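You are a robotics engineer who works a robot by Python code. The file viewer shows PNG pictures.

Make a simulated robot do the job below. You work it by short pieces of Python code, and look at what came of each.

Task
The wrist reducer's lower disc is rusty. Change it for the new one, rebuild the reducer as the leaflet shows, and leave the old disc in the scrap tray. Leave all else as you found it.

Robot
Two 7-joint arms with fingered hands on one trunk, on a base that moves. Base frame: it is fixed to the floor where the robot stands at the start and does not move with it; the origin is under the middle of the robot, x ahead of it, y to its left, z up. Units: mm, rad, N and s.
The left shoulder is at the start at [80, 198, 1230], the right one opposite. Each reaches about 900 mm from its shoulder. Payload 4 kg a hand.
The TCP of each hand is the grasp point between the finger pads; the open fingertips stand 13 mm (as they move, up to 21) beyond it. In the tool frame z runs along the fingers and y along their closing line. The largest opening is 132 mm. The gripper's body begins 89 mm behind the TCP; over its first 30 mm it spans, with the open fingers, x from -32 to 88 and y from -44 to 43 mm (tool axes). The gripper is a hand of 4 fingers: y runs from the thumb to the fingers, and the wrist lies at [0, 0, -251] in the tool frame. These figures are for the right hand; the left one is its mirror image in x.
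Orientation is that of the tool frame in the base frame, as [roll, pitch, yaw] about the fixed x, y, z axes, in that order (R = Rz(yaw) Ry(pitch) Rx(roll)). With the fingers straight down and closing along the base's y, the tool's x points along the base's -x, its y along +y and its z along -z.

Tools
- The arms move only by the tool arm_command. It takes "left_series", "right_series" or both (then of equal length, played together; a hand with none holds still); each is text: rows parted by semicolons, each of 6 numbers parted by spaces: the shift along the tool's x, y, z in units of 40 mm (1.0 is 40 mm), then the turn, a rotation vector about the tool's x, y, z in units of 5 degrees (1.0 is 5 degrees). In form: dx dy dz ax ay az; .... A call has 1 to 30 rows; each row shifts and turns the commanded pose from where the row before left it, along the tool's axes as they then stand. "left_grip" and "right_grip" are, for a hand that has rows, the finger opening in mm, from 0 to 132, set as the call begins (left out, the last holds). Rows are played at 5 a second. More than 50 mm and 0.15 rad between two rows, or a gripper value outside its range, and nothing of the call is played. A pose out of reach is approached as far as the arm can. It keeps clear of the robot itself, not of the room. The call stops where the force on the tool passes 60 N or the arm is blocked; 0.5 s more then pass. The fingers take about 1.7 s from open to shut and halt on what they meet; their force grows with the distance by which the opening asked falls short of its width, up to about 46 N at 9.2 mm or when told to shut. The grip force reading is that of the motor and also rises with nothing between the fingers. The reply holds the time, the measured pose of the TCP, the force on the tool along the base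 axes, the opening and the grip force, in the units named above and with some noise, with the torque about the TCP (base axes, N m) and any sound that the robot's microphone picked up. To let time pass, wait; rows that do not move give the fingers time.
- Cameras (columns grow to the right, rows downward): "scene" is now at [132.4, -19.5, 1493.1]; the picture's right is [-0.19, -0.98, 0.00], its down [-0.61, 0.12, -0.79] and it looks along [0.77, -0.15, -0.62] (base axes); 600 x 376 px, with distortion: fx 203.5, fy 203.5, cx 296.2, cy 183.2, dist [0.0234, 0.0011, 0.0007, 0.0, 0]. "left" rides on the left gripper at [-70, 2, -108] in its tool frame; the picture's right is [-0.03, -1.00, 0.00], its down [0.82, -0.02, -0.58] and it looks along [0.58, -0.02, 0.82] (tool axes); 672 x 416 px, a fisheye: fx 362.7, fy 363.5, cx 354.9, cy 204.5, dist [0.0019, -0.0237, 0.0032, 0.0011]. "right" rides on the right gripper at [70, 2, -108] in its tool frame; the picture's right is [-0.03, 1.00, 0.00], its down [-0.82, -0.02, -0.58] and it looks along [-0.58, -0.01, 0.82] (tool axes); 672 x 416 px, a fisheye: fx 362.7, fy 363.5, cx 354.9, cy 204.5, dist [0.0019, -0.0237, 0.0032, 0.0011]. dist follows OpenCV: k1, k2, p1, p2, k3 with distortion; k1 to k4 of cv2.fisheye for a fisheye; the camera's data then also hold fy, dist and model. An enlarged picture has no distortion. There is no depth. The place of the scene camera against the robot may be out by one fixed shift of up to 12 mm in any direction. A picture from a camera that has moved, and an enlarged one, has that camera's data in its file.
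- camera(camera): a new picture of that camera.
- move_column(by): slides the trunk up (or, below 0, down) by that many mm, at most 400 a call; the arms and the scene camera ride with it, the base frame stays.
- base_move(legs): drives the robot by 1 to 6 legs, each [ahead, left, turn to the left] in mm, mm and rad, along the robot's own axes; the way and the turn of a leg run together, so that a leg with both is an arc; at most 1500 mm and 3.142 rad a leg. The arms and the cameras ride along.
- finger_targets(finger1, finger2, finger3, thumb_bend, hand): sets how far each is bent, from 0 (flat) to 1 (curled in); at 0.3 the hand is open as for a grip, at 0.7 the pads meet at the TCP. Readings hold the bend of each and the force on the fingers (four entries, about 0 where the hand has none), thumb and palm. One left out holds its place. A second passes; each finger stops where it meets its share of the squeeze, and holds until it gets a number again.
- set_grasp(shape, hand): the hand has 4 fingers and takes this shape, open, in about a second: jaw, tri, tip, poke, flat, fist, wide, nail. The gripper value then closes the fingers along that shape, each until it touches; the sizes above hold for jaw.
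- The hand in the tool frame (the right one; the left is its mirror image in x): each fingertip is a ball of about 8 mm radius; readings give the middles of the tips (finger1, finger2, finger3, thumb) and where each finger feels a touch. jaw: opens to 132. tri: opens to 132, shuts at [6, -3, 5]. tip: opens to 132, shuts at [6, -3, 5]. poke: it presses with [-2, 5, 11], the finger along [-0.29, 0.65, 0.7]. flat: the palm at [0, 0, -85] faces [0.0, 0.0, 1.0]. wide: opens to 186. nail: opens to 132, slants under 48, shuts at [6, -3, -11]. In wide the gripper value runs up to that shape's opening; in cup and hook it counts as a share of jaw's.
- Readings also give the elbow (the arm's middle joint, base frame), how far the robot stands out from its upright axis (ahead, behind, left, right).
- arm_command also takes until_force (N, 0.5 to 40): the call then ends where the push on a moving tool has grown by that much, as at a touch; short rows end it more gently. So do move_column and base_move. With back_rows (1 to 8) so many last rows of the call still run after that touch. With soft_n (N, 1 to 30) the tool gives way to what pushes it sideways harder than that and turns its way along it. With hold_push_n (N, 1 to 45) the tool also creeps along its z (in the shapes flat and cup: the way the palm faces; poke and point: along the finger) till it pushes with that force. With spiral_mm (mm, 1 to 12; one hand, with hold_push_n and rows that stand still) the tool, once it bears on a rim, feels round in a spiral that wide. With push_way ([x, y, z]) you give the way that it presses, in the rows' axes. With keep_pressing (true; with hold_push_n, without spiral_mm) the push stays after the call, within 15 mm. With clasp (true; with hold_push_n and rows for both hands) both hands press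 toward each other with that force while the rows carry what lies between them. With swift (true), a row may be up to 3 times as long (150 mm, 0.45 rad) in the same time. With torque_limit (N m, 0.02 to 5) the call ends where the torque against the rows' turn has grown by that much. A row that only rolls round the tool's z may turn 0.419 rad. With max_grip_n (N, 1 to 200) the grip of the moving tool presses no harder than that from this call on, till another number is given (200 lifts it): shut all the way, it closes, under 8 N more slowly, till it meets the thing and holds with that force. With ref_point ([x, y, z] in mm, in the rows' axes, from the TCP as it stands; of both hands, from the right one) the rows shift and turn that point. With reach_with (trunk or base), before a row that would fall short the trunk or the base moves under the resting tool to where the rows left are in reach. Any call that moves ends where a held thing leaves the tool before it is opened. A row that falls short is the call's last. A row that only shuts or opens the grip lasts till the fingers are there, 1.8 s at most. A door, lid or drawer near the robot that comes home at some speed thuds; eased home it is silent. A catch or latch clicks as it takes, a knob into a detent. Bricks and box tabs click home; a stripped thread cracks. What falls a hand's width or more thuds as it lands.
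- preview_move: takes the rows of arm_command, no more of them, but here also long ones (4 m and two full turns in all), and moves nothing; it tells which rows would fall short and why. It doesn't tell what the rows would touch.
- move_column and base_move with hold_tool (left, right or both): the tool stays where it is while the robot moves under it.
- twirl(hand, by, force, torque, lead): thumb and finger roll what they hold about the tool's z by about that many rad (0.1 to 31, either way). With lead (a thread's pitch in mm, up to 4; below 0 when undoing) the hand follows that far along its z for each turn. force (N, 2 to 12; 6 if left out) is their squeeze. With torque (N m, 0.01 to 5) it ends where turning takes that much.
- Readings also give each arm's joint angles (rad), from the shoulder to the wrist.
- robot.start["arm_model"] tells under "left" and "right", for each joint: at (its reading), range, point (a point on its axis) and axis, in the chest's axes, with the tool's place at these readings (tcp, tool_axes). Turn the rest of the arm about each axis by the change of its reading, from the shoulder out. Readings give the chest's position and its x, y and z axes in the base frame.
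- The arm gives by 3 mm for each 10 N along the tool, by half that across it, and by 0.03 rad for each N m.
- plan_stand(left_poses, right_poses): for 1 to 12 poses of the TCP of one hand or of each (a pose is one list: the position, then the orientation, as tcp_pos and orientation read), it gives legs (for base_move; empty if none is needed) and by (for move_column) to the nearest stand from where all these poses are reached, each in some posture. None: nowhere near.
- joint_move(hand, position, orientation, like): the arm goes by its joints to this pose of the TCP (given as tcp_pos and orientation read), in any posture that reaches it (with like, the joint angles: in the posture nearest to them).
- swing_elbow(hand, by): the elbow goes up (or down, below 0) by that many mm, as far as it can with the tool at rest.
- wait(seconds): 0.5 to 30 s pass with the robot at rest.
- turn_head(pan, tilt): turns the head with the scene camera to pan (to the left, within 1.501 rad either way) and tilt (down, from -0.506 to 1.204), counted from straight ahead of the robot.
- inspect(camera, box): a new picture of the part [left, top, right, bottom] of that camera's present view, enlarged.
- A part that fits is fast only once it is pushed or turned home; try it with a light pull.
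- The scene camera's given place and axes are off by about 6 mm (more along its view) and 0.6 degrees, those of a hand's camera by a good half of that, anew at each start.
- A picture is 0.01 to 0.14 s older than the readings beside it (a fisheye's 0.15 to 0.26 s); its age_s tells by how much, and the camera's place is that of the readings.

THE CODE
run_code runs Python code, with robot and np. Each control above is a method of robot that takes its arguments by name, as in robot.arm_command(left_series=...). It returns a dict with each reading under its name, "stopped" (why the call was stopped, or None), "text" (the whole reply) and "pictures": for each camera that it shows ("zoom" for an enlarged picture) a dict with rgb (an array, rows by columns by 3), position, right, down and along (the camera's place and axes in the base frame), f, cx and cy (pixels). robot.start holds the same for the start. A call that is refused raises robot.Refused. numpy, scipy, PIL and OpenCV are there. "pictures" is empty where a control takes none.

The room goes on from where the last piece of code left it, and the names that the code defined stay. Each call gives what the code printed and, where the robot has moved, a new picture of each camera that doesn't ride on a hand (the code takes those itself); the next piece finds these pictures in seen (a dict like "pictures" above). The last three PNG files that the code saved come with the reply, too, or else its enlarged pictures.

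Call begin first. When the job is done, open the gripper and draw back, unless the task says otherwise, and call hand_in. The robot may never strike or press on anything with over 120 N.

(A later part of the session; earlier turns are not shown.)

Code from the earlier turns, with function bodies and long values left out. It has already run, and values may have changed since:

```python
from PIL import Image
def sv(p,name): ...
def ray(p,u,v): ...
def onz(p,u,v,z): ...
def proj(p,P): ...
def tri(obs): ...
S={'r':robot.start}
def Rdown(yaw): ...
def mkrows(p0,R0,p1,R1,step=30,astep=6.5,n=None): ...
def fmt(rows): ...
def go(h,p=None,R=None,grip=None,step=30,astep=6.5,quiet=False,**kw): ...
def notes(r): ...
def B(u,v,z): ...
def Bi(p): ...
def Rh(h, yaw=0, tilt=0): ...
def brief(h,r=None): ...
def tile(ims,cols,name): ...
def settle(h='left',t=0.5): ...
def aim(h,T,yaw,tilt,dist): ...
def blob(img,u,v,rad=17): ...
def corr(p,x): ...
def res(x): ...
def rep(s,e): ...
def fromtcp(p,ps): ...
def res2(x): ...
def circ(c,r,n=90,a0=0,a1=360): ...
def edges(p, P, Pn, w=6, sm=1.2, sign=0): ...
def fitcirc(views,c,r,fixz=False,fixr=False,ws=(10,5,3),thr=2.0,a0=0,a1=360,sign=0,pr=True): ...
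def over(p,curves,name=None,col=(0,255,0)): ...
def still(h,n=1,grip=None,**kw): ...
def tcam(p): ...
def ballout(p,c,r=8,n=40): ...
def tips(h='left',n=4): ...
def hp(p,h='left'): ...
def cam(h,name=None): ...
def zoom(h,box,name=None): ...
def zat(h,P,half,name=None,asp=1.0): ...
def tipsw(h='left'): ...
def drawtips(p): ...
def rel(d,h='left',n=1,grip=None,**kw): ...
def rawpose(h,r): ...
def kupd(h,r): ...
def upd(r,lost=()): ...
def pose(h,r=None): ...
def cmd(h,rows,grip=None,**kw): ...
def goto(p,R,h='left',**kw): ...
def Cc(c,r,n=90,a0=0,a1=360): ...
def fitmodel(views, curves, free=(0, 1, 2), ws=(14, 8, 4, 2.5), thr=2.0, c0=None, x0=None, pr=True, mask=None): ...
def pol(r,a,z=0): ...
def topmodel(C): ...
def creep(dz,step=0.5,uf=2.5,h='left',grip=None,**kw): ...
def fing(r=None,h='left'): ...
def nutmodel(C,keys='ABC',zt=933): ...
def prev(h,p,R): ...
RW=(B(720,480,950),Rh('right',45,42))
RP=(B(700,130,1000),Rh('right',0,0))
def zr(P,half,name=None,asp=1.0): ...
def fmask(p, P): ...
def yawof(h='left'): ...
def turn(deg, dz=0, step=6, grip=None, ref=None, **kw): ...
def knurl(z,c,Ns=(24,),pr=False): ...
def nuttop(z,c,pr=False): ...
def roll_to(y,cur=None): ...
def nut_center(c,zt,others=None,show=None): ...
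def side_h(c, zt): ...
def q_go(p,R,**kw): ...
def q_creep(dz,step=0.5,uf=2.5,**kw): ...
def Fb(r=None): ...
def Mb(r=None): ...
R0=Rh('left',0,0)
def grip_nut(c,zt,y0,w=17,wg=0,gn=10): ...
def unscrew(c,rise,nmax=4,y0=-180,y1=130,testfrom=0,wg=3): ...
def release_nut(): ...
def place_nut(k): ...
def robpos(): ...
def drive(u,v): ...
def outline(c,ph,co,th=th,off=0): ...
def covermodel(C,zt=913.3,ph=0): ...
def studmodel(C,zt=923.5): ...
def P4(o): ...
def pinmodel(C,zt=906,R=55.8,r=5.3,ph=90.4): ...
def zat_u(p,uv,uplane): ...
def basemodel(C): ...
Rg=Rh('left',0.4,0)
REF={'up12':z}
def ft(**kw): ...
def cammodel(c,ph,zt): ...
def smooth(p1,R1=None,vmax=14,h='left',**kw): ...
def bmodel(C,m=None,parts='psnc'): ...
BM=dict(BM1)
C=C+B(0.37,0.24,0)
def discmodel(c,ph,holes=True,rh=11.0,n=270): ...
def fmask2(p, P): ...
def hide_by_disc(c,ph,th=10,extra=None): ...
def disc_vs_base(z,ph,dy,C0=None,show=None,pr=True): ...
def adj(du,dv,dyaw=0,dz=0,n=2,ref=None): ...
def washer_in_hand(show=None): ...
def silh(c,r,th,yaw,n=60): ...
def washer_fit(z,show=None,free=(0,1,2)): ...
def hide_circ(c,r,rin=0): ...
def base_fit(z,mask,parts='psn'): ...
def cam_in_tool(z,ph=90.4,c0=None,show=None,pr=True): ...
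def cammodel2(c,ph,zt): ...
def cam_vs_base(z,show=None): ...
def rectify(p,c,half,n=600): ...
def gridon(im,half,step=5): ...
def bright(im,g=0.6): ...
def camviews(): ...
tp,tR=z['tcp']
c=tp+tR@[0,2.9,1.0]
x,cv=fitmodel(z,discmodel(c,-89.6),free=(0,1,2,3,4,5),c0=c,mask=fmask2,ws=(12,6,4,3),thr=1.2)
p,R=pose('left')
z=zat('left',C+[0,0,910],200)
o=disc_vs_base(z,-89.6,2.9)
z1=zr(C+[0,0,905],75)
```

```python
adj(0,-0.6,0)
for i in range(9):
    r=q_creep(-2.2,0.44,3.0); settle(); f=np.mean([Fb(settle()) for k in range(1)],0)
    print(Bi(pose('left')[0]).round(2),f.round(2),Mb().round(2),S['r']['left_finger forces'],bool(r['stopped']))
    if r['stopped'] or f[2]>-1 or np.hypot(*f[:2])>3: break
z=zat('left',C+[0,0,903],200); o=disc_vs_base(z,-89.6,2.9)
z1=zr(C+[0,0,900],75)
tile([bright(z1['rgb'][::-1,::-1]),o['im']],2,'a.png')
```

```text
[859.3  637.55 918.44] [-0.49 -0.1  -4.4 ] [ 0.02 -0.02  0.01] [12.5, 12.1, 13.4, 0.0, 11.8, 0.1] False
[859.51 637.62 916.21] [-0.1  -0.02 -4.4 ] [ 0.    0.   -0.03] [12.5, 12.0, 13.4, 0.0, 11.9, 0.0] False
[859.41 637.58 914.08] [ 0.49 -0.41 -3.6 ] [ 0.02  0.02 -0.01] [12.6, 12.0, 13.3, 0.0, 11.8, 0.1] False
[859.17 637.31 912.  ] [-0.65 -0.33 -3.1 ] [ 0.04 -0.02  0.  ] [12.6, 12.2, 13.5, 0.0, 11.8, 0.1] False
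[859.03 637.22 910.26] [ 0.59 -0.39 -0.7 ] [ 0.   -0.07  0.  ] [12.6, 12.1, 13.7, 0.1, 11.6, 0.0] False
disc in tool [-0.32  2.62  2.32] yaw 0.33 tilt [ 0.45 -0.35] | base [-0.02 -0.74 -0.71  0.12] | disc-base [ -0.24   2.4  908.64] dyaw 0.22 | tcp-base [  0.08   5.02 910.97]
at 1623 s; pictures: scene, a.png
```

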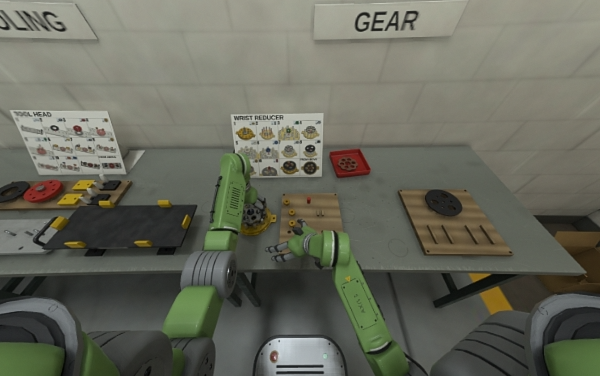

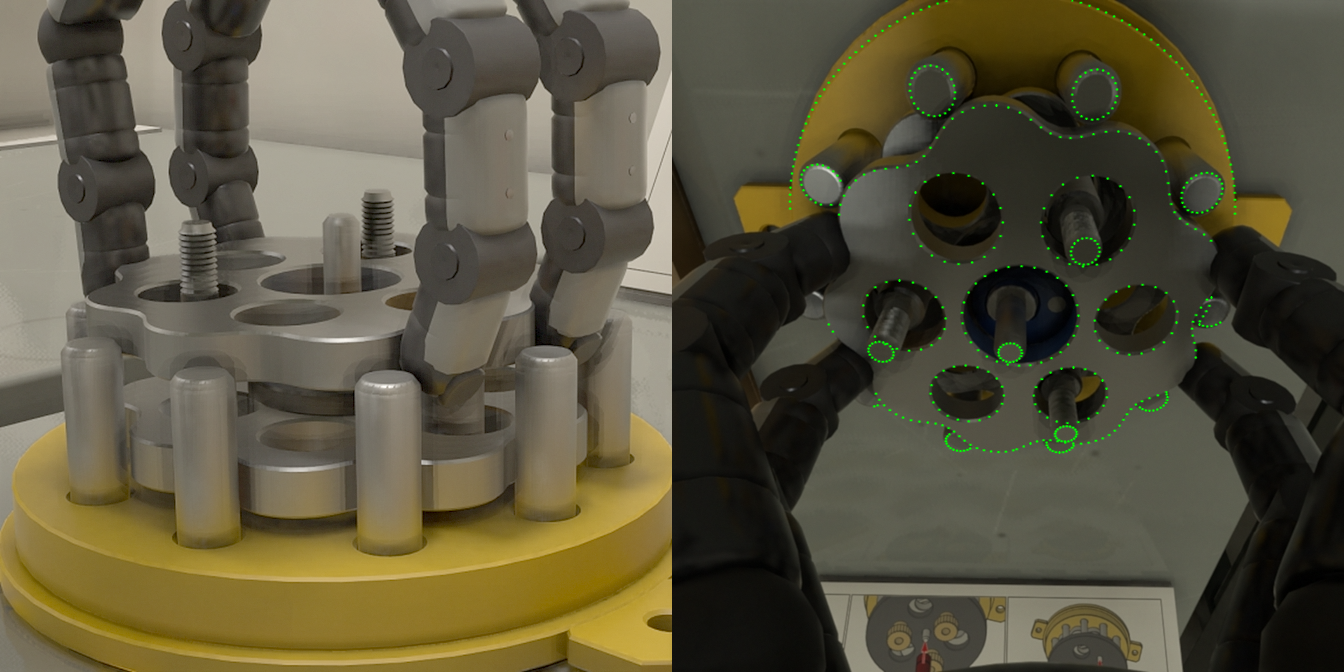

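```python
adj(0.7,0.3,-0.15,dz=0.5); print(Fb())
for i in range(7):
    r=q_creep(-1.6,0.4,3.0); settle(); f=np.mean([Fb(settle()) for k in range(1)],0)
    print(Bi(pose('left')[0]).round(2),f.round(2),Mb().round(2),S['r']['left_finger forces'],bool(r['stopped']))
    if r['stopped'] or f[2]>-0.5 or np.hypot(*f[:2])>3: break
z=zat('left',C+[0,0,903],200); o=disc_vs_base(z,-89.6,2.9)
z1=zr(C+[0,0,900],75)
tile([bright(z1['rgb'][::-1,::-1]),o['im']],2,'a.png')
```

```text
[-0.081 -0.627 -4.   ]
[859.81 637.62 909.07] [-0.12 -0.43 -4.3 ] [ 0.01  0.   -0.01] [12.7, 11.6, 12.2, 0.0, 11.5, 0.1] False
[859.55 637.6  907.59] [ 0.04 -0.2  -3.8 ] [-0.   -0.03  0.03] [12.5, 11.5, 12.7, 0.0, 11.8, 0.0] False
[859.7  637.56 906.05] [-0.46  1.34 -4.1 ] [0.06 0.01 0.02] [12.3, 11.4, 13.2, 0.0, 12.1, 0.0] False
[859.95 637.85 904.44] [-0.06 -0.22 -3.6 ] [-0.   -0.04  0.04] [12.6, 11.9, 13.2, 0.0, 12.0, 0.1] False
[859.93 637.93 902.81] [ 0.2   0.55 -5.1 ] [ 0.04  0.04 -0.02] [12.7, 11.5, 13.2, 0.1, 12.0, 0.0] False
[862.59 637.38 904.36] [ 3.1  -0.72  0.3 ] [-0.03  0.23 -0.07] [2.1, 0.5, 0.5, 0.1, 1.7, 0.1] True
disc in tool [-0.05  1.8   3.08] yaw -3.08 tilt [1.71 0.84] | base [-1.56 -0.11  0.16  1.05] | disc-base [  5.11   2.76 901.11] dyaw -4.13 | tcp-base [  5.18   4.56 904.2 ]
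at 1640 s; pictures: scene, a.png
```

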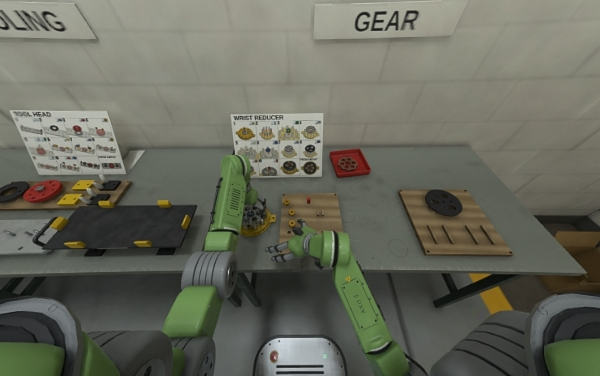

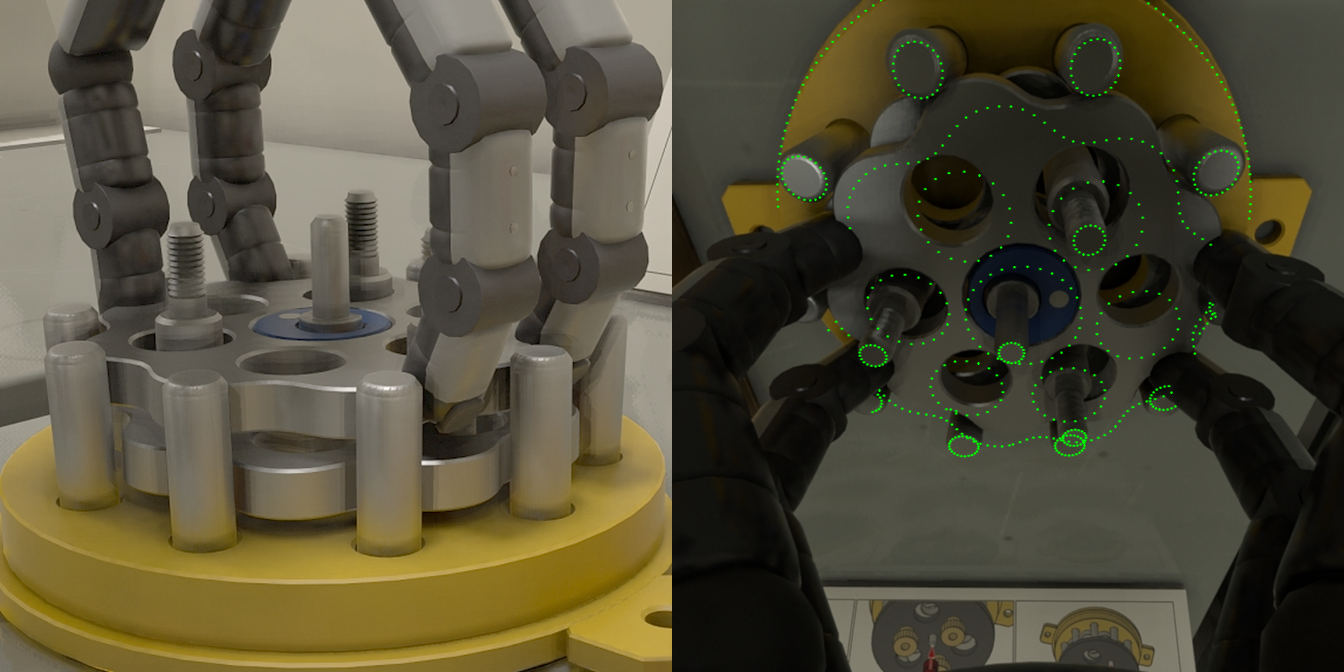

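```python
print(r['text']); print('----'); print(settle()['text'])
```

```text
time: 1637.2
left_tcp_pos: [968.9, 459.9, 903.8]
left_orientation: [-3.139, -0.003, -0.21]
left_ft_force: [-0.7, -0.8, 3.5]
left_moment: [0.16, 0.43, -0.77]
left_width: 75.8
left_finger_force: 15.3
left_shape: jaw
left_bend: [0.46, 0.48, 0.49, 0.47]
left_finger forces: [14.3, 11.8, 25.7, 0.0, 17.5, 0.1]
left_fingertips: [[-18.2, 47.9, 5.3], [17.8, 45.1, 4.7], [18.7, -41.8, 4.1], [-17.3, -48.7, 5.5]]
left_touch: [[-18.5, 47.3, 5.8], [18.1, 42.6, 5.0], [17.0, -42.2, 10.8], [-17.9, -46.4, 4.9]]
left_joint angles: [-0.009, 0.093, 0.997, 0.717, 2.327, 2.257, 0.752]
left_elbow: [667.7, 522.8, 1119.1]
right_tcp_pos: [799.7, 333.2, 949.9]
right_orientation: [3.14, 0.73, -2.548]
right_ft_force: [0.4, 0.0, -0.2]
right_moment: [0.0, -0.02, 0.0]
right_width: 131.8
right_finger_force: 0.1
right_shape: jaw
right_bend: [0.3, 0.3, 0.3, 0.3]
right_finger forces: [0.0, 0.0, 0.2, 0.0, 0.0, 0.1]
right_fingertips: [[18.2, 74.5, 5.0], [-17.6, 74.2, 5.4], [-18.1, -74.4, 4.5], [17.7, -73.7, 5.3]]
right_joint angles: [-0.471, -0.463, 0.52, 2.026, 2.855, 1.655, 0.792]
right_elbow: [383.7, 165.1, 1020.0]
left joints allow a turn about the tool's z of: [3.84, -2.443]
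trunk travel left (down, up): [-744.0, 96.0]
robot x, y, heading: [370.9, 382.2, -0.192]
stands out: [631.0, 275.0, 275.0, 307.0]
chest position: [376.8, 380.1, 1335.2]
chest axes: [[0.981, -0.1942, -0.0035], [0.1942, 0.981, 0.0001], [0.0034, -0.0008, 1.0]]
head pan, tilt: [0.0, 0.85]
stops so far: 1
stopped in row 3 (left hand): the force on the tool changed by as much as was asked; the commanded pose now lies on the row's line, as far along as the tool got
----
time: 1640.4
left_tcp_pos: [965.8, 461.9, 903.9]
left_orientation: [3.14, -0.004, -0.204]
left_ft_force: [2.8, -0.6, 1.1]
left_mean force: [2.86, -1.12, 1.23]
left_moment: [0.0, -0.03, -0.05]
left_width: 80.3
left_finger_force: 0.7
left_shape: jaw
left_bend: [0.45, 0.46, 0.47, 0.46]
left_finger forces: [3.3, 1.5, 1.9, 0.1, 3.3, 0.0]
left_fingertips: [[-17.9, 50.1, 5.1], [18.3, 46.5, 6.3], [17.9, -45.9, 4.9], [-17.6, -48.9, 5.5]]
left_touch: [[-17.7, 47.2, 5.2], [18.7, 44.2, 5.6], [15.9, -44.5, 4.4], [-18.1, -45.9, 5.1]]
left_joint angles: [-0.005, 0.084, 1.0, 0.721, 2.327, 2.26, 0.754]
left_elbow: [666.3, 521.9, 1121.6]
right_tcp_pos: [798.9, 332.6, 950.1]
right_orientation: [-3.142, 0.73, -2.548]
right_ft_force: [-0.4, 0.3, -0.8]
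right_mean force: [0.21, 0.24, 0.0]
right_moment: [0.0, 0.0, 0.02]
right_width: 131.8
right_finger_force: 0.1
right_shape: jaw
right_bend: [0.3, 0.3, 0.3, 0.3]
right_finger forces: [0.0, 0.1, 0.0, 0.0, 0.1, 0.1]
right_fingertips: [[18.2, 74.5, 5.0], [-17.6, 74.2, 5.4], [-18.1, -74.4, 4.5], [17.7, -73.7, 5.3]]
right_joint angles: [-0.469, -0.461, 0.52, 2.026, 2.855, 1.655, 0.792]
right_elbow: [383.7, 165.1, 1020.0]
trunk travel left (down, up): [-744.0, 96.0]
robot x, y, heading: [370.8, 382.2, -0.192]
stands out: [628.0, 275.0, 275.0, 306.0]
chest position: [375.2, 379.2, 1334.7]
chest axes: [[0.9811, -0.1937, -0.0022], [0.1937, 0.9811, 0.0], [0.0022, -0.0004, 1.0]]
head pan, tilt: [0.0, 0.85]
stops so far: 1
at 1640 s; pictures: scene
```

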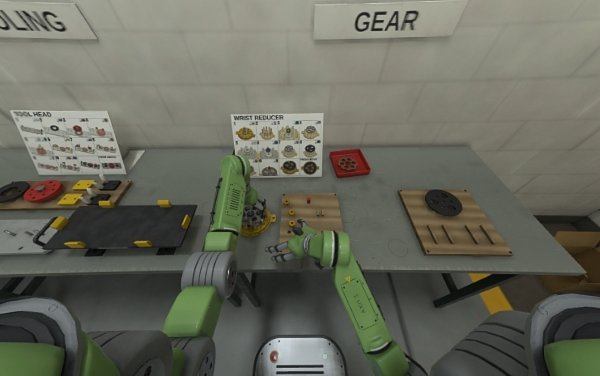

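```python
brief('left')
r=rel((-1.0,0,0),n=3,grip=86); settle(); brief('left'); fing()
r=rel((-1.0,0,0.3),n=3,grip=92); settle(); brief('left'); fing()
r=still('left',3,100); settle(); brief('left'); fing()
```

```text
left uvz [861.762 637.68  904.245] yaw -0.9 z [ 0.005  0.    -1.   ] F [ 2.863 -0.052  1.1  ] M [ 0.006 -0.029 -0.05 ] w 80.3 gf 0.7 stop None
    ['stops so far: 1']
left uvz [860.523 637.739 903.759] yaw -0.9 z [ 0.005  0.    -1.   ] F [ 0.004  1.02  -0.3  ] M [-0.02  -0.004  0.   ] w 85.6 gf 0.0 stop None
    ['stops so far: 1']
  tips [[-18.5, 52.7, 4.1], [18.1, 50.1, 5.1], [18.0, -50.3, 4.3], [-17.7, -52.0, 4.9]] ff [0.1, 0.1, 0.3, 0.0, 0.2, 0.0] ['left_touch: [-, -, [15.9, -45.7, 4.9], -]']
left uvz [859.034 637.986 903.899] yaw -0.7 z [ 0.005 -0.    -1.   ] F [-0.512 -0.508  0.7  ] M [-0.002  0.01   0.   ] w 91.7 gf 0.1 stop None
    ['stops so far: 1']
  tips [[-17.6, 53.7, 6.1], [17.7, 54.1, 6.3], [18.1, -54.4, 5.0], [-18.5, -53.8, 4.7]] ff [0.2, 0.1, 0.1, 0.0, 0.2, 0.0] []
left uvz [859.034 637.986 903.899] yaw -0.7 z [ 0.005 -0.    -1.   ] F [ 0.275  0.156 -0.6  ] M [-0.017  0.037  0.01 ] w 98.7 gf 0.0 stop None
    ['stops so far: 1']
  tips [[-17.9, 57.7, 5.0], [18.4, 57.9, 6.0], [18.7, -58.2, 4.4], [-18.3, -58.0, 4.5]] ff [0.0, 0.0, 0.0, 0.0, 0.0, 0.0] []
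at 1646 s; pictures: scene
```

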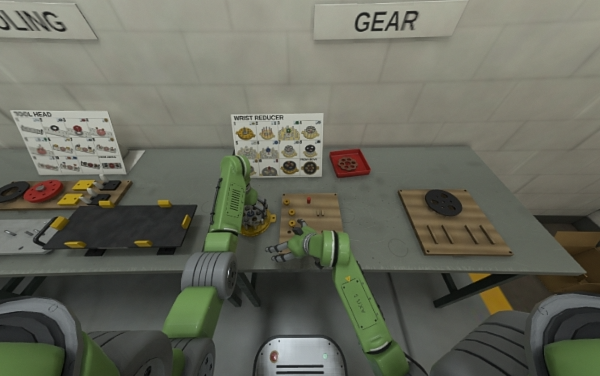

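```python
r=creep(16,0.8,3.0)
if not r['stopped']: creep(24,2,4.0)
settle()
z=zat('left',C+[0,0,900],190)
c=C+pol(2.8,90.4,900)
x,cv=fitmodel(z,discmodel(c,-89.6),free=(0,1,2,3,4,5),c0=c,mask=fmask,ws=(12,6,4,3),thr=1.2)
Cb,cb=base_fit(z,lambda p,P: fmask(p,P))
print('disc-base',Bi(c+B(*x[:3])-Cb))
z1=zr(C+[0,0,895],65)
tile([bright(z1['rgb'][::-1,::-1]),over(z,[k[fmask(z,k)][::2] for k in cv]+cb)],2,'a.png')
```

```text
left uvz [858.738 638.197 919.677] yaw -0.7 z [ 0.004 -0.    -1.   ] F [0.886 0.683 0.4  ] M [ 0.023 -0.016  0.01 ] w 98.8 gf 0.1 stop None
    ['stops so far: 1']
left uvz [858.494 638.507 943.463] yaw -0.7 z [ 0.004 -0.    -1.   ] F [0.158 0.235 0.2  ] M [-0.014  0.018  0.03 ] w 98.8 gf 0.1 stop None
    ['stops so far: 1']
fit [-2.82  0.39  0.93  4.75  0.08  0.27] n 510 of 570 med 0.57
fit [-2.97  0.85  1.6   2.3   0.    0.  ] n 355 of 520 med 0.49
disc-base [  0.129   2.339 899.326]
at 1654 s; pictures: scene, a.png
```

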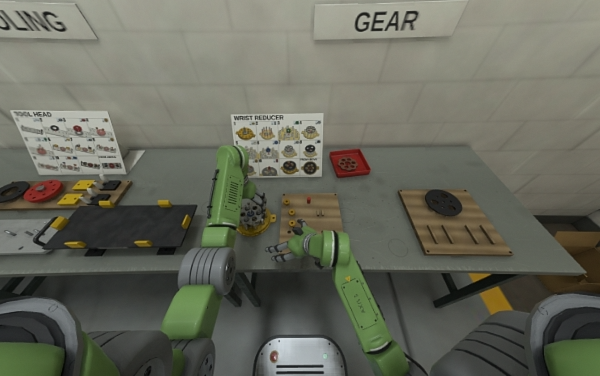

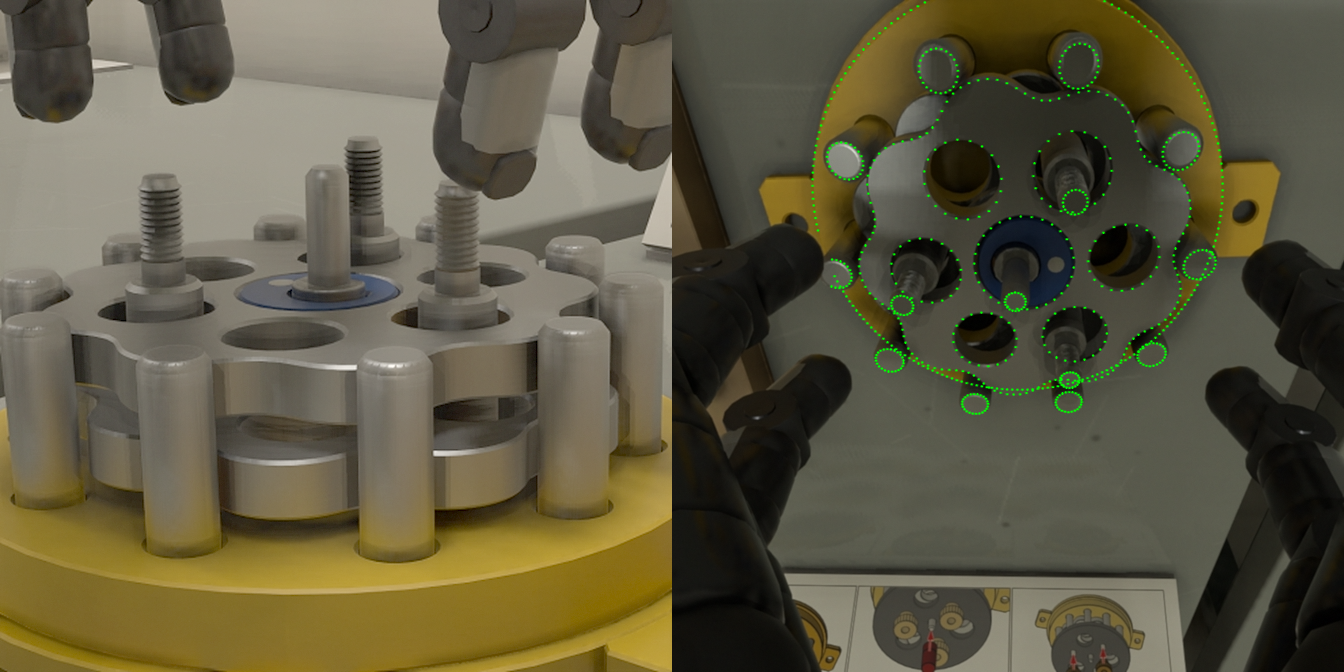

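```python
C_old=C.copy(); XS=[]
for i in range(4):
    settle(); z=zat('left',C+[0,0,900],180)
    xa,_=fitmodel(z,bmodel(C,parts='psn'),free=(0,1,2,3),c0=C,x0=[-2.9,.8,1,2.3,0,0],ws=(5,3,2),mask=fmask,thr=1.5,pr=False)
    xn,_=fitmodel(z,bmodel(C,parts='pn'),free=(0,1,2,3),c0=C,x0=xa,ws=(4,3,2),mask=fmask,thr=1.5,pr=False)
    xs,_=fitmodel(z,bmodel(C,parts='s'),free=(0,1,3),c0=C,x0=xa,ws=(4,3,2),mask=fmask,thr=1.5,pr=False)
    print(xa[:4].round(2),xn[:4].round(2),xs[:4].round(2)); XS.append(xa)
XS=np.mean(XS,0); print(XS)
z=zat('left',C+[0,0,900],110)
im=gridon(bright(rectify(z,C+B(XS[0],XS[1],900+XS[2]),50,672)),50,10)
tile([bright(z['rgb']),im],2,'a.png')
```

```text
[-2.96  0.93  1.56  2.35] [-2.96  0.99  1.53  2.28] [-2.9   0.87  1.56  2.48]
[-2.95  0.94  1.55  2.33] [-2.96  1.    1.52  2.28] [-2.89  0.88  1.55  2.36]
[-2.93  0.96  1.58  2.29] [-2.96  0.99  1.54  2.27] [-2.93  0.9   1.58  2.31]
[-2.96  0.93  1.58  2.34] [-2.96  0.97  1.51  2.3 ] [-2.9   0.84  1.58  2.48]
[-2.953  0.94   1.565  2.328  0.     0.   ]
at 1656 s; pictures: scene, a.png
```

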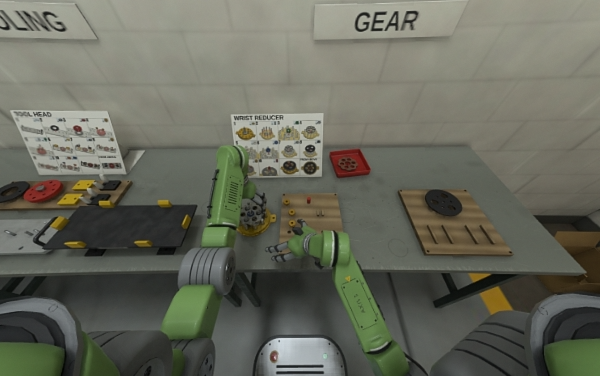

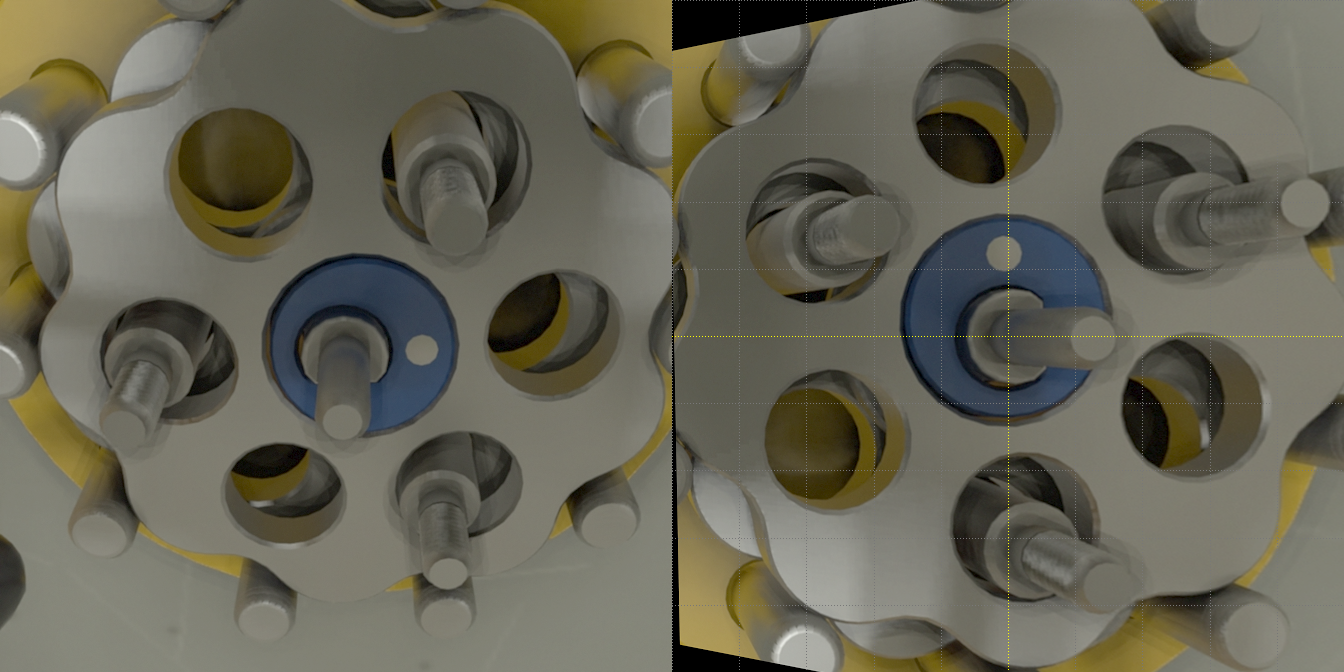

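```python
C=C_old+B(XS[0],XS[1],0); DA=2.33
BM['ang']=0.39+DA
NA={'A':-89.6+DA,'B':150.4+DA,'C':30.4+DA}
nA,nB,nC=[C+pol(31,NA[k]) for k in 'ABC']
print(Bi(C),[Bi(n).round(1) for n in (nA,nB,nC)])
p,R=pose('left'); goto(p+[0,0,45],R)
r=go('right',RP[0]+B(0,10,0),RP[1],step=14,astep=3.5)
goto(B(880,560,990),R0)
upd(robot.set_grasp(shape='wide',hand='left')); still('left',3,148,max_grip_n=20); fing()
drive(315,-270)
```

```text
[856.017 633.88    0.   ] [array([857.5, 602.9,   0. ]), array([828.5, 648.1,   0. ]), array([882.1, 650.6,   0. ])]
left uvz [858.501 637.923 987.3  ] yaw -0.6 z [ 0.004 -0.001 -1.   ] F [ 0.137 -0.177 -0.6  ] M [ 0.035 -0.024  0.03 ] w 98.8 gf 0.1 stop None
    ['stops so far: 1']
right uvz [ 699.815  140.271 1000.167] yaw 0.1 z [-0.002 -0.001 -1.   ] F [-0.194  0.472 -0.5  ] M [-0.028 -0.016 -0.01 ] w 131.8 gf 0.0 stop None
    ['stops so far: 1']
left uvz [879.735 559.975 990.183] yaw 0.1 z [-0.001 -0.    -1.   ] F [ 0.173 -0.883 -0.1  ] M [ 0.022 -0.006 -0.01 ] w 98.8 gf 0.1 stop None
    ['stops so far: 1']
  tips [[-18.2, 81.2, 1.0], [17.3, 82.1, -0.2], [18.8, -82.0, 1.5], [-18.7, -82.4, 0.1]] ff [0.0, 0.0, 0.1, 0.0, 0.1, 0.0] []
robot [ 307.09  -274.699   -0.022] None
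left uvz [ 897.34  -166.707  990.5  ] yaw -0.9 z [-0.003 -0.006 -1.   ] F [ 0.493  0.606 -0.8  ] M [-0.006 -0.022  0.01 ] w 148.2 gf 0.1 stop None
    ['stops so far: 1']
at 1672 s; pictures: scene
```

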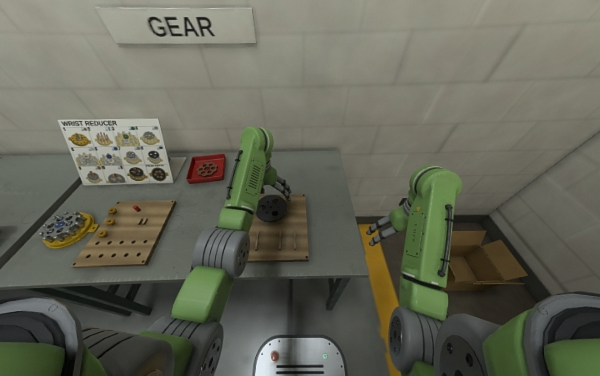

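```python
Kc=B(911.8,-170,0)
goto(Kc+[0,0,915],R0)
def covermodel2(c,ph,R=68.0,big=True):
    M=[Cc(c,R,180),Cc(c,5.0,24)]+[Cc(c+pol(31,a+ph),4.9,24) for a in (-90,30,150)]
    if big: M+=[Cc(c+pol(36,a+ph),14.6,50) for a in (90,210,330)]
    return M
z=zat('left',Kc+[0,0,889],208)
c=Kc+[0,0,889]
x,cv=fitmodel(z,covermodel2(c,0.5),free=(0,1,2,3),c0=c,mask=fmask,ws=(16,10,6,4,3),thr=1.0)
zz=dict(z); zz['rgb']=bright(z['rgb'])
im=gridon(bright(rectify(z,c+B(*x[:3]),75,672)),75,10)
tile([over(zz,[k[fmask(z,k)][::2] for k in cv]),im],2,'a.png')
```

```text
left uvz [ 912.157 -170.616  915.241] yaw -0.1 z [-0.002 -0.001 -1.   ] F [-0.096  0.491 -0.7  ] M [ 0.025 -0.026  0.   ] w 148.2 gf 0.0 stop None
    ['stops so far: 1']
fit [ 1.62  0.58 -1.56  1.03  0.    0.  ] n 377 of 426 med 0.53
at 1674 s; pictures: scene, a.png
```

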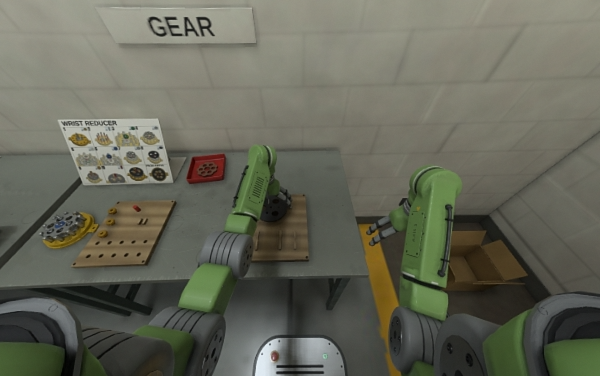

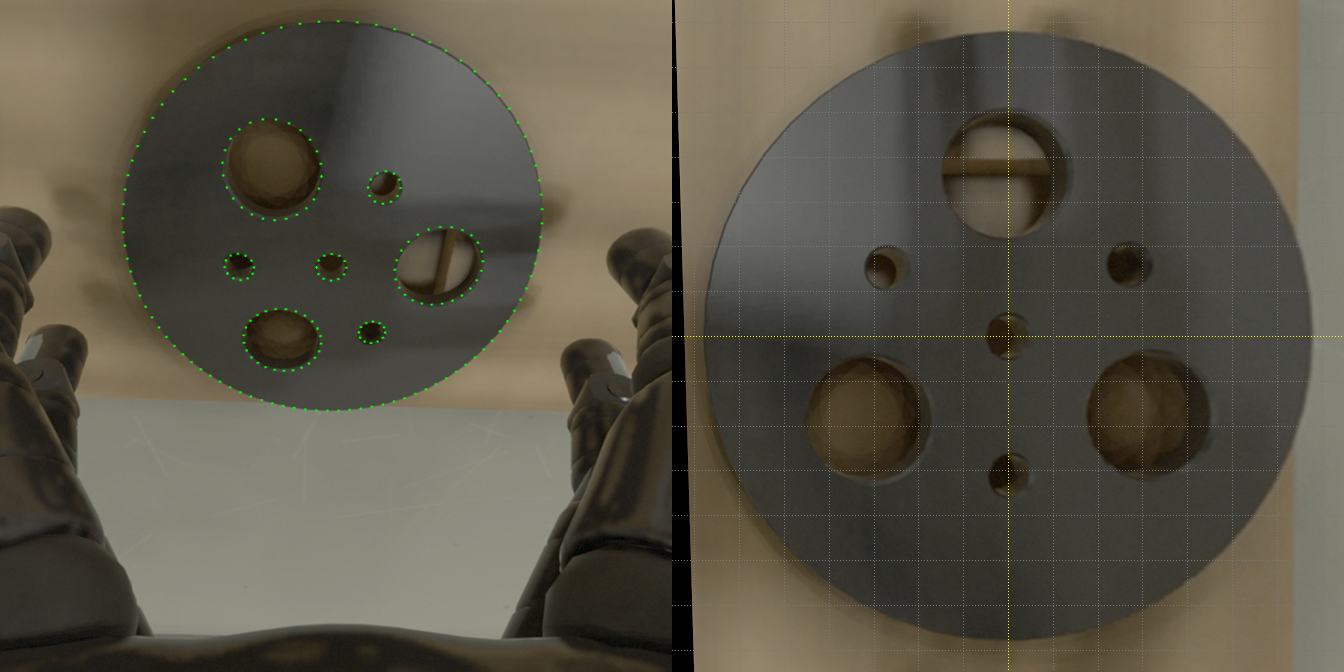

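```python
K1=Kc+B(x[0],x[1],0)
goto(K1+[0,0,902],Rh('left',1.0,0))
r=creep(-12,0.8,2.5); settle(); fing()
def cover_in_tool(z,ph,c=None,mask=fmask):
    tp,tR=z['tcp']; c=tp+tR@[0,0,1.5] if c is None else c
    x,cv=fitmodel(z,covermodel2(c,ph),free=(0,1,2,3),c0=c,mask=mask,ws=(14,8,5,3),thr=1.0)
    c1=c+B(*x[:3]); print('cover in tool',(tR.T@(c1-tp)).round(2),'ph %.2f'%(ph+x[3]),'bench',Bi(c1))
    zz=dict(z); zz['rgb']=bright(z['rgb'])
    return c1,ph+x[3],over(zz,[k[mask(z,k)][::2] for k in cv])
z=zat('left',K1+[0,0,889],208); o=cover_in_tool(z,1.0); Image.fromarray(o[2]).save('a.png')
```

```text
left uvz [ 913.271 -169.547  902.021] yaw 1.0 z [ 0.001  0.002 -1.   ] F [ 0.529 -0.1   -0.5  ] M [ 0.016 -0.028  0.   ] w 148.2 gf 0.1 stop None
    ['stops so far: 1']
left uvz [ 913.044 -169.33   890.097] yaw 1.0 z [ 0.001  0.002 -1.   ] F [ 0.213 -0.57   0.   ] M [-0.012  0.008  0.   ] w 148.2 gf 0.0 stop None
    ['stops so far: 1']
  tips [[-18.2, 81.2, 1.0], [17.6, 82.6, 0.5], [18.8, -82.0, 1.5], [-18.7, -82.4, 0.1]] ff [0.1, 0.1, 0.1, 0.1, 0.0, 0.0] []
fit [-0.42 -1.3  -0.66  0.83  0.    0.  ] n 355 of 426 med 0.44
cover in tool [-0.44  1.3   2.16] ph 1.83 bench [ 912.628 -170.631  887.937]
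at 1679 s; pictures: scene, a.png
```

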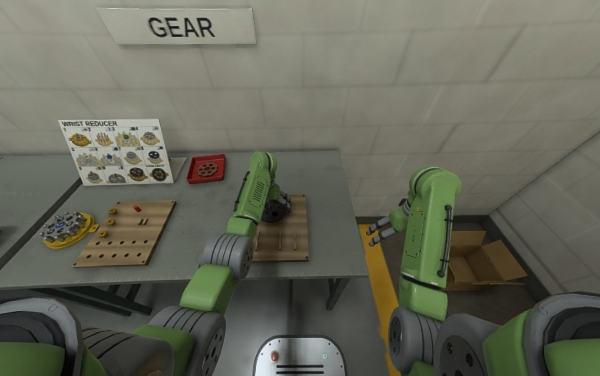

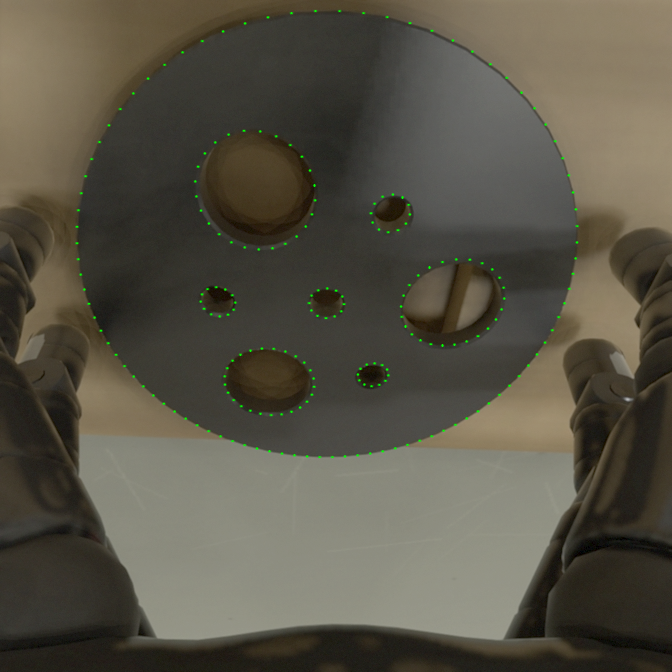

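```python
adj(-0.2,-1.2,0,dz=-0.7)
still('left',3,122,max_grip_n=20); settle(); brief('left'); fing()
q_creep(4,0.5,6); settle(); brief('left'); fing()
q_creep(16,1,6); settle(); brief('left'); fing()
z=zat('left',pose('left')[0],208); o=cover_in_tool(z,1.0); Image.fromarray(o[2]).save('a.png')
```

```text
left uvz [ 913.122 -170.727  889.332] yaw 1.0 z [ 0.002  0.003 -1.   ] F [ 0.898 -0.945  1.3  ] M [-0.031  0.106 -0.01 ] w 125.7 gf 19.4 stop None
    ['stops so far: 1']
  tips [[-17.9, 68.8, 6.4], [18.3, 67.6, 6.7], [18.1, -71.4, 5.3], [-18.7, -72.3, 5.4]] ff [19.6, 18.6, 21.7, 0.0, 15.4, 0.0] ['left_touch: [[-17.0, 63.4, 2.0], [16.9, 63.0, 2.6], [18.2, -66.9, 1.8], [-17.9, -68.2, 0.2]]']
left uvz [ 913.151 -170.985  893.137] yaw 1.0 z [ 0.002  0.003 -1.   ] F [-0.488  0.414 -3.3  ] M [-0.024 -0.035 -0.03 ] w 125.1 gf 16.7 stop None
    ['stops so far: 1']
  tips [[-17.9, 68.8, 6.4], [18.3, 67.6, 6.7], [18.1, -71.4, 5.3], [-18.8, -73.5, 4.3]] ff [15.9, 16.3, 19.1, 0.0, 13.0, 0.0] ['left_touch: [[-16.7, 64.1, 3.2], [16.1, 62.8, 2.5], [16.6, -67.2, 0.8], [-18.2, -67.3, -0.3]]']
left uvz [ 912.98  -170.97   909.076] yaw 1.0 z [ 0.002  0.003 -1.   ] F [ 0.546 -0.708 -3.4  ] M [-0.022  0.006  0.01 ] w 125.1 gf 16.5 stop None
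    ['stops so far: 1']
  tips [[-17.9, 68.8, 6.4], [18.3, 67.6, 6.7], [18.1, -71.4, 5.3], [-18.1, -72.8, 4.3]] ff [15.9, 16.6, 19.9, 0.1, 13.1, 0.0] ['left_touch: [[-17.4, 63.8, 2.7], [17.1, 63.3, 3.2], [17.3, -68.2, 1.1], [-16.6, -67.6, -0.3]]']
fit [-0.98  1.88 -0.36  0.38  0.    0.  ] n 358 of 426 med 0.58
cover in tool [-0.94 -1.89  1.86] ph 1.38 bench [ 912.006 -169.088  907.217]
at 1688 s; pictures: scene, a.png
```

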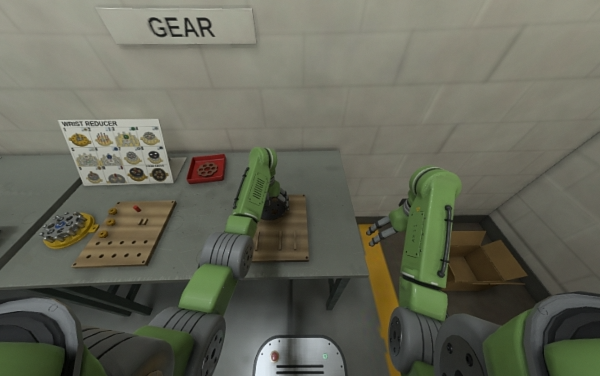

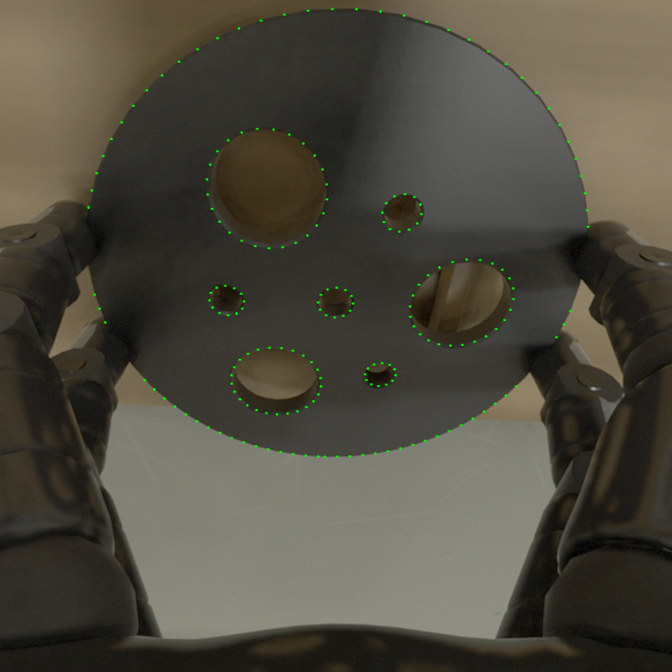

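```python
p,R=pose('left'); smooth(B(880,-160,990),R,vmax=10); fing()
drive(297,445); fing()
Rcv=Rh('left',0.39+DA-0.4,0)
smooth(C+B(0.9,-1.9,975),Rcv,vmax=12)
smooth(C+B(0.9,-1.9,948),Rcv,vmax=6); fing()
r=go('right',RW[0],RW[1],step=12,astep=3); settle()
z=zat('left',C+[0,0,935],208); o=cover_in_tool(z,2.7)
z1=zr(C+[0,0,920],85)
tile([bright(z1['rgb'][::-1,::-1]),o[2]],2,'a.png')
```

```text
left uvz [ 879.92 -160.59  990.1 ] yaw 1.0 z [ 0.002  0.003 -1.   ] F [-0.488  0.414 -3.   ] M [-0.023  0.016 -0.01 ] w 125.1 gf 16.8 stop None
    ['stops so far: 1']
  tips [[-17.9, 68.8, 6.4], [18.3, 67.6, 6.7], [18.1, -71.4, 5.3], [-18.1, -72.8, 4.3]] ff [16.0, 16.5, 19.9, 0.0, 13.2, 0.1] ['left_touch: [[-17.3, 63.9, 2.7], [17.7, 62.9, 2.7], [17.8, -68.4, 3.1], [-16.0, -68.2, 0.2]]']
robot [287.46  452.946   0.01 ] None
left uvz [852.808 581.416 990.   ] yaw 2.8 z [ 0.002  0.002 -1.   ] F [ 0.395  0.587 -2.1  ] M [0.01  0.002 0.01 ] w 125.1 gf 16.9 stop None
    ['stops so far: 1']
  tips [[-17.9, 68.8, 6.4], [18.3, 67.6, 6.7], [18.1, -71.4, 5.3], [-18.1, -72.8, 4.3]] ff [15.4, 16.2, 20.1, 0.0, 11.7, 0.0] ['left_touch: [[-16.8, 64.1, 2.4], [16.7, 64.5, 3.2], [17.6, -66.9, 2.9], [-16.7, -68.2, 0.6]]']
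left uvz [856.845 632.082 975.626] yaw 2.3 z [ 0.003  0.003 -1.   ] F [ 0.414  0.488 -3.2  ] M [ 0.043 -0.012  0.   ] w 125.1 gf 16.7 stop None
    ['stops so far: 1']
left uvz [856.372 632.576 947.476] yaw 2.3 z [ 0.002  0.002 -1.   ] F [ 0.393  0.077 -2.9  ] M [-0.022  0.006 -0.02 ] w 125.2 gf 17.2 stop None
    ['stops so far: 1']
  tips [[-17.9, 68.8, 6.4], [18.3, 67.6, 6.7], [17.5, -70.9, 5.6], [-18.5, -73.1, 3.6]] ff [16.1, 16.0, 20.9, 0.1, 11.7, 0.1] ['left_touch: [[-16.7, 64.4, 2.3], [17.1, 64.1, 3.2], [17.4, -66.7, 3.1], [-16.6, -68.2, 1.3]]']
right uvz [718.969 479.549 950.085] yaw 44.9 z [ 0.477  0.471 -0.742] F [-0.589 -0.115  0.2  ] M [-0.022 -0.045  0.01 ] w 131.8 gf 0.1 stop None
    ['stops so far: 1']
fit [-1.15  1.26 -0.49 -1.11  0.    0.  ] n 353 of 426 med 0.64
cover in tool [-1.1  -1.31  1.99] ph 1.59 bench [855.027 633.812 945.387]
at 1709 s; pictures: scene, a.png
```

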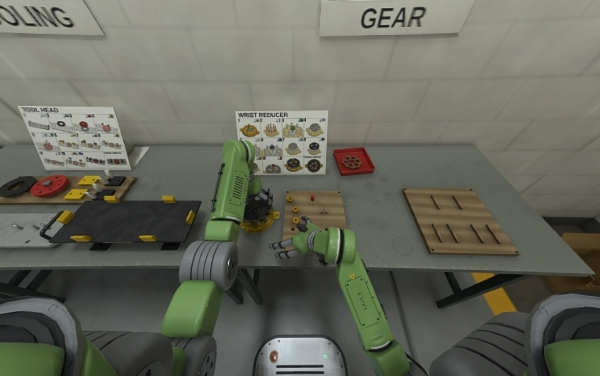

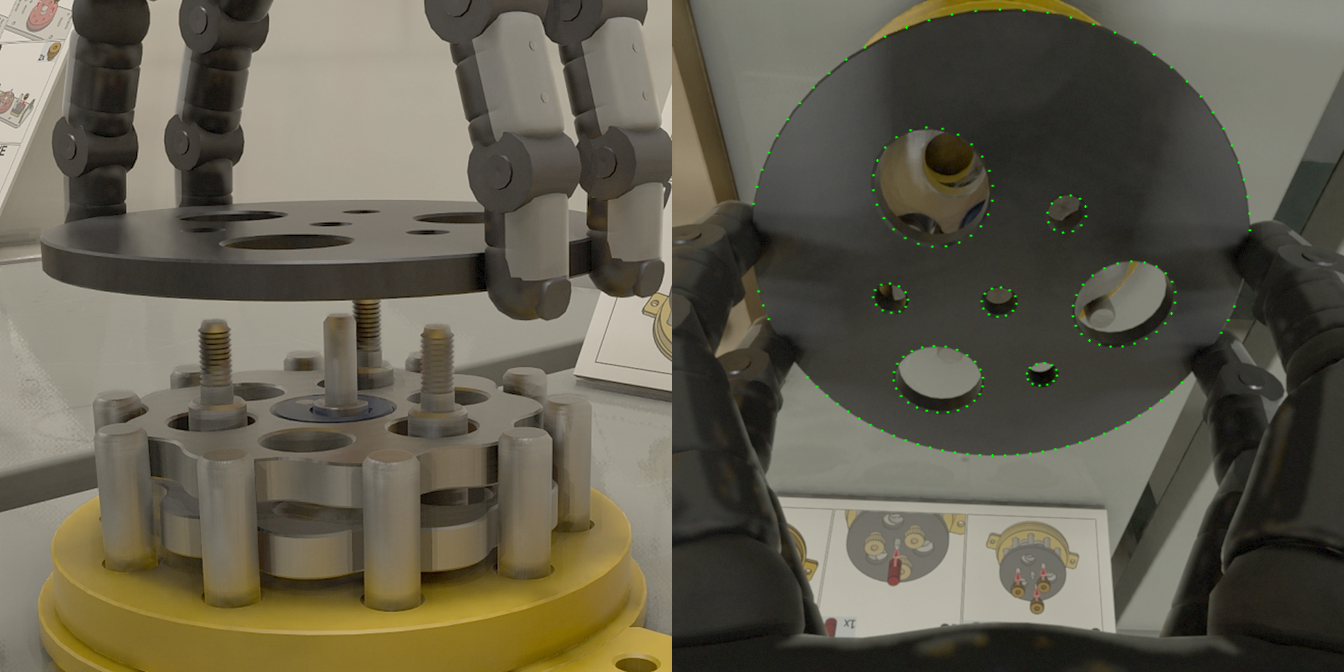

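```python
def cover_vs_base(z,ph,pr=True):
    tp,tR=z['tcp']; c=tp+tR@[-1,-1.3,2.0]
    x,cv=fitmodel(z,covermodel2(c,ph),free=(0,1,2,3),c0=c,mask=fmask,ws=(10,6,4,3),thr=1.0,pr=False)
    c1=c+B(*x[:3]); m=hide_circ(c1,69)
    Cb,cb=base_fit(z,m)
    print('cover in tool',(tR.T@(c1-tp)).round(2),'ph %.2f'%(ph+x[3]),'cover-base',Bi(c1-Cb).round(2),'tcp-base',Bi(tp-Cb).round(2))
    zz=dict(z); zz['rgb']=bright(z['rgb'])
    return c1,Cb,over(zz,[k[fmask(z,k)][::2] for k in cv]+cb)
p0,R0c=pose('left')
smooth(p0+B(40,0,0),vmax=6)
z=zat('left',C+[0,0,915],208); o=cover_vs_base(z,1.6)
zc=zat('left',pose('left')[0],110); tp,tR=zc['tcp']
im=gridon(bright(rectify(zc,tp+tR@[-1.1,-1.3,2.0],42,672)),42,10)
smooth(p0,vmax=6)
tile([o[2],im],2,'a.png')
```

```text
left uvz [896.332 632.719 947.318] yaw 2.3 z [ 0.003  0.003 -1.   ] F [-0.314  0.041 -3.   ] M [-0.008 -0.012  0.02 ] w 125.3 gf 16.7 stop None
    ['stops so far: 1']
fit [-1.3  -0.49 -0.22  0.45  0.    0.  ] n 31 of 520 med 0.48
cover in tool [-1.12 -1.26  2.07] ph 2.62 cover-base [ 40.45   0.55 945.47] tcp-base [ 41.61  -0.67 947.54]
left uvz [856.307 632.456 947.24 ] yaw 2.3 z [ 0.001  0.003 -1.   ] F [-0.019  0.098 -1.4  ] M [-0.028 -0.016  0.01 ] w 125.4 gf 17.1 stop None
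    ['stops so far: 1']
at 1715 s; pictures: scene, a.png
```

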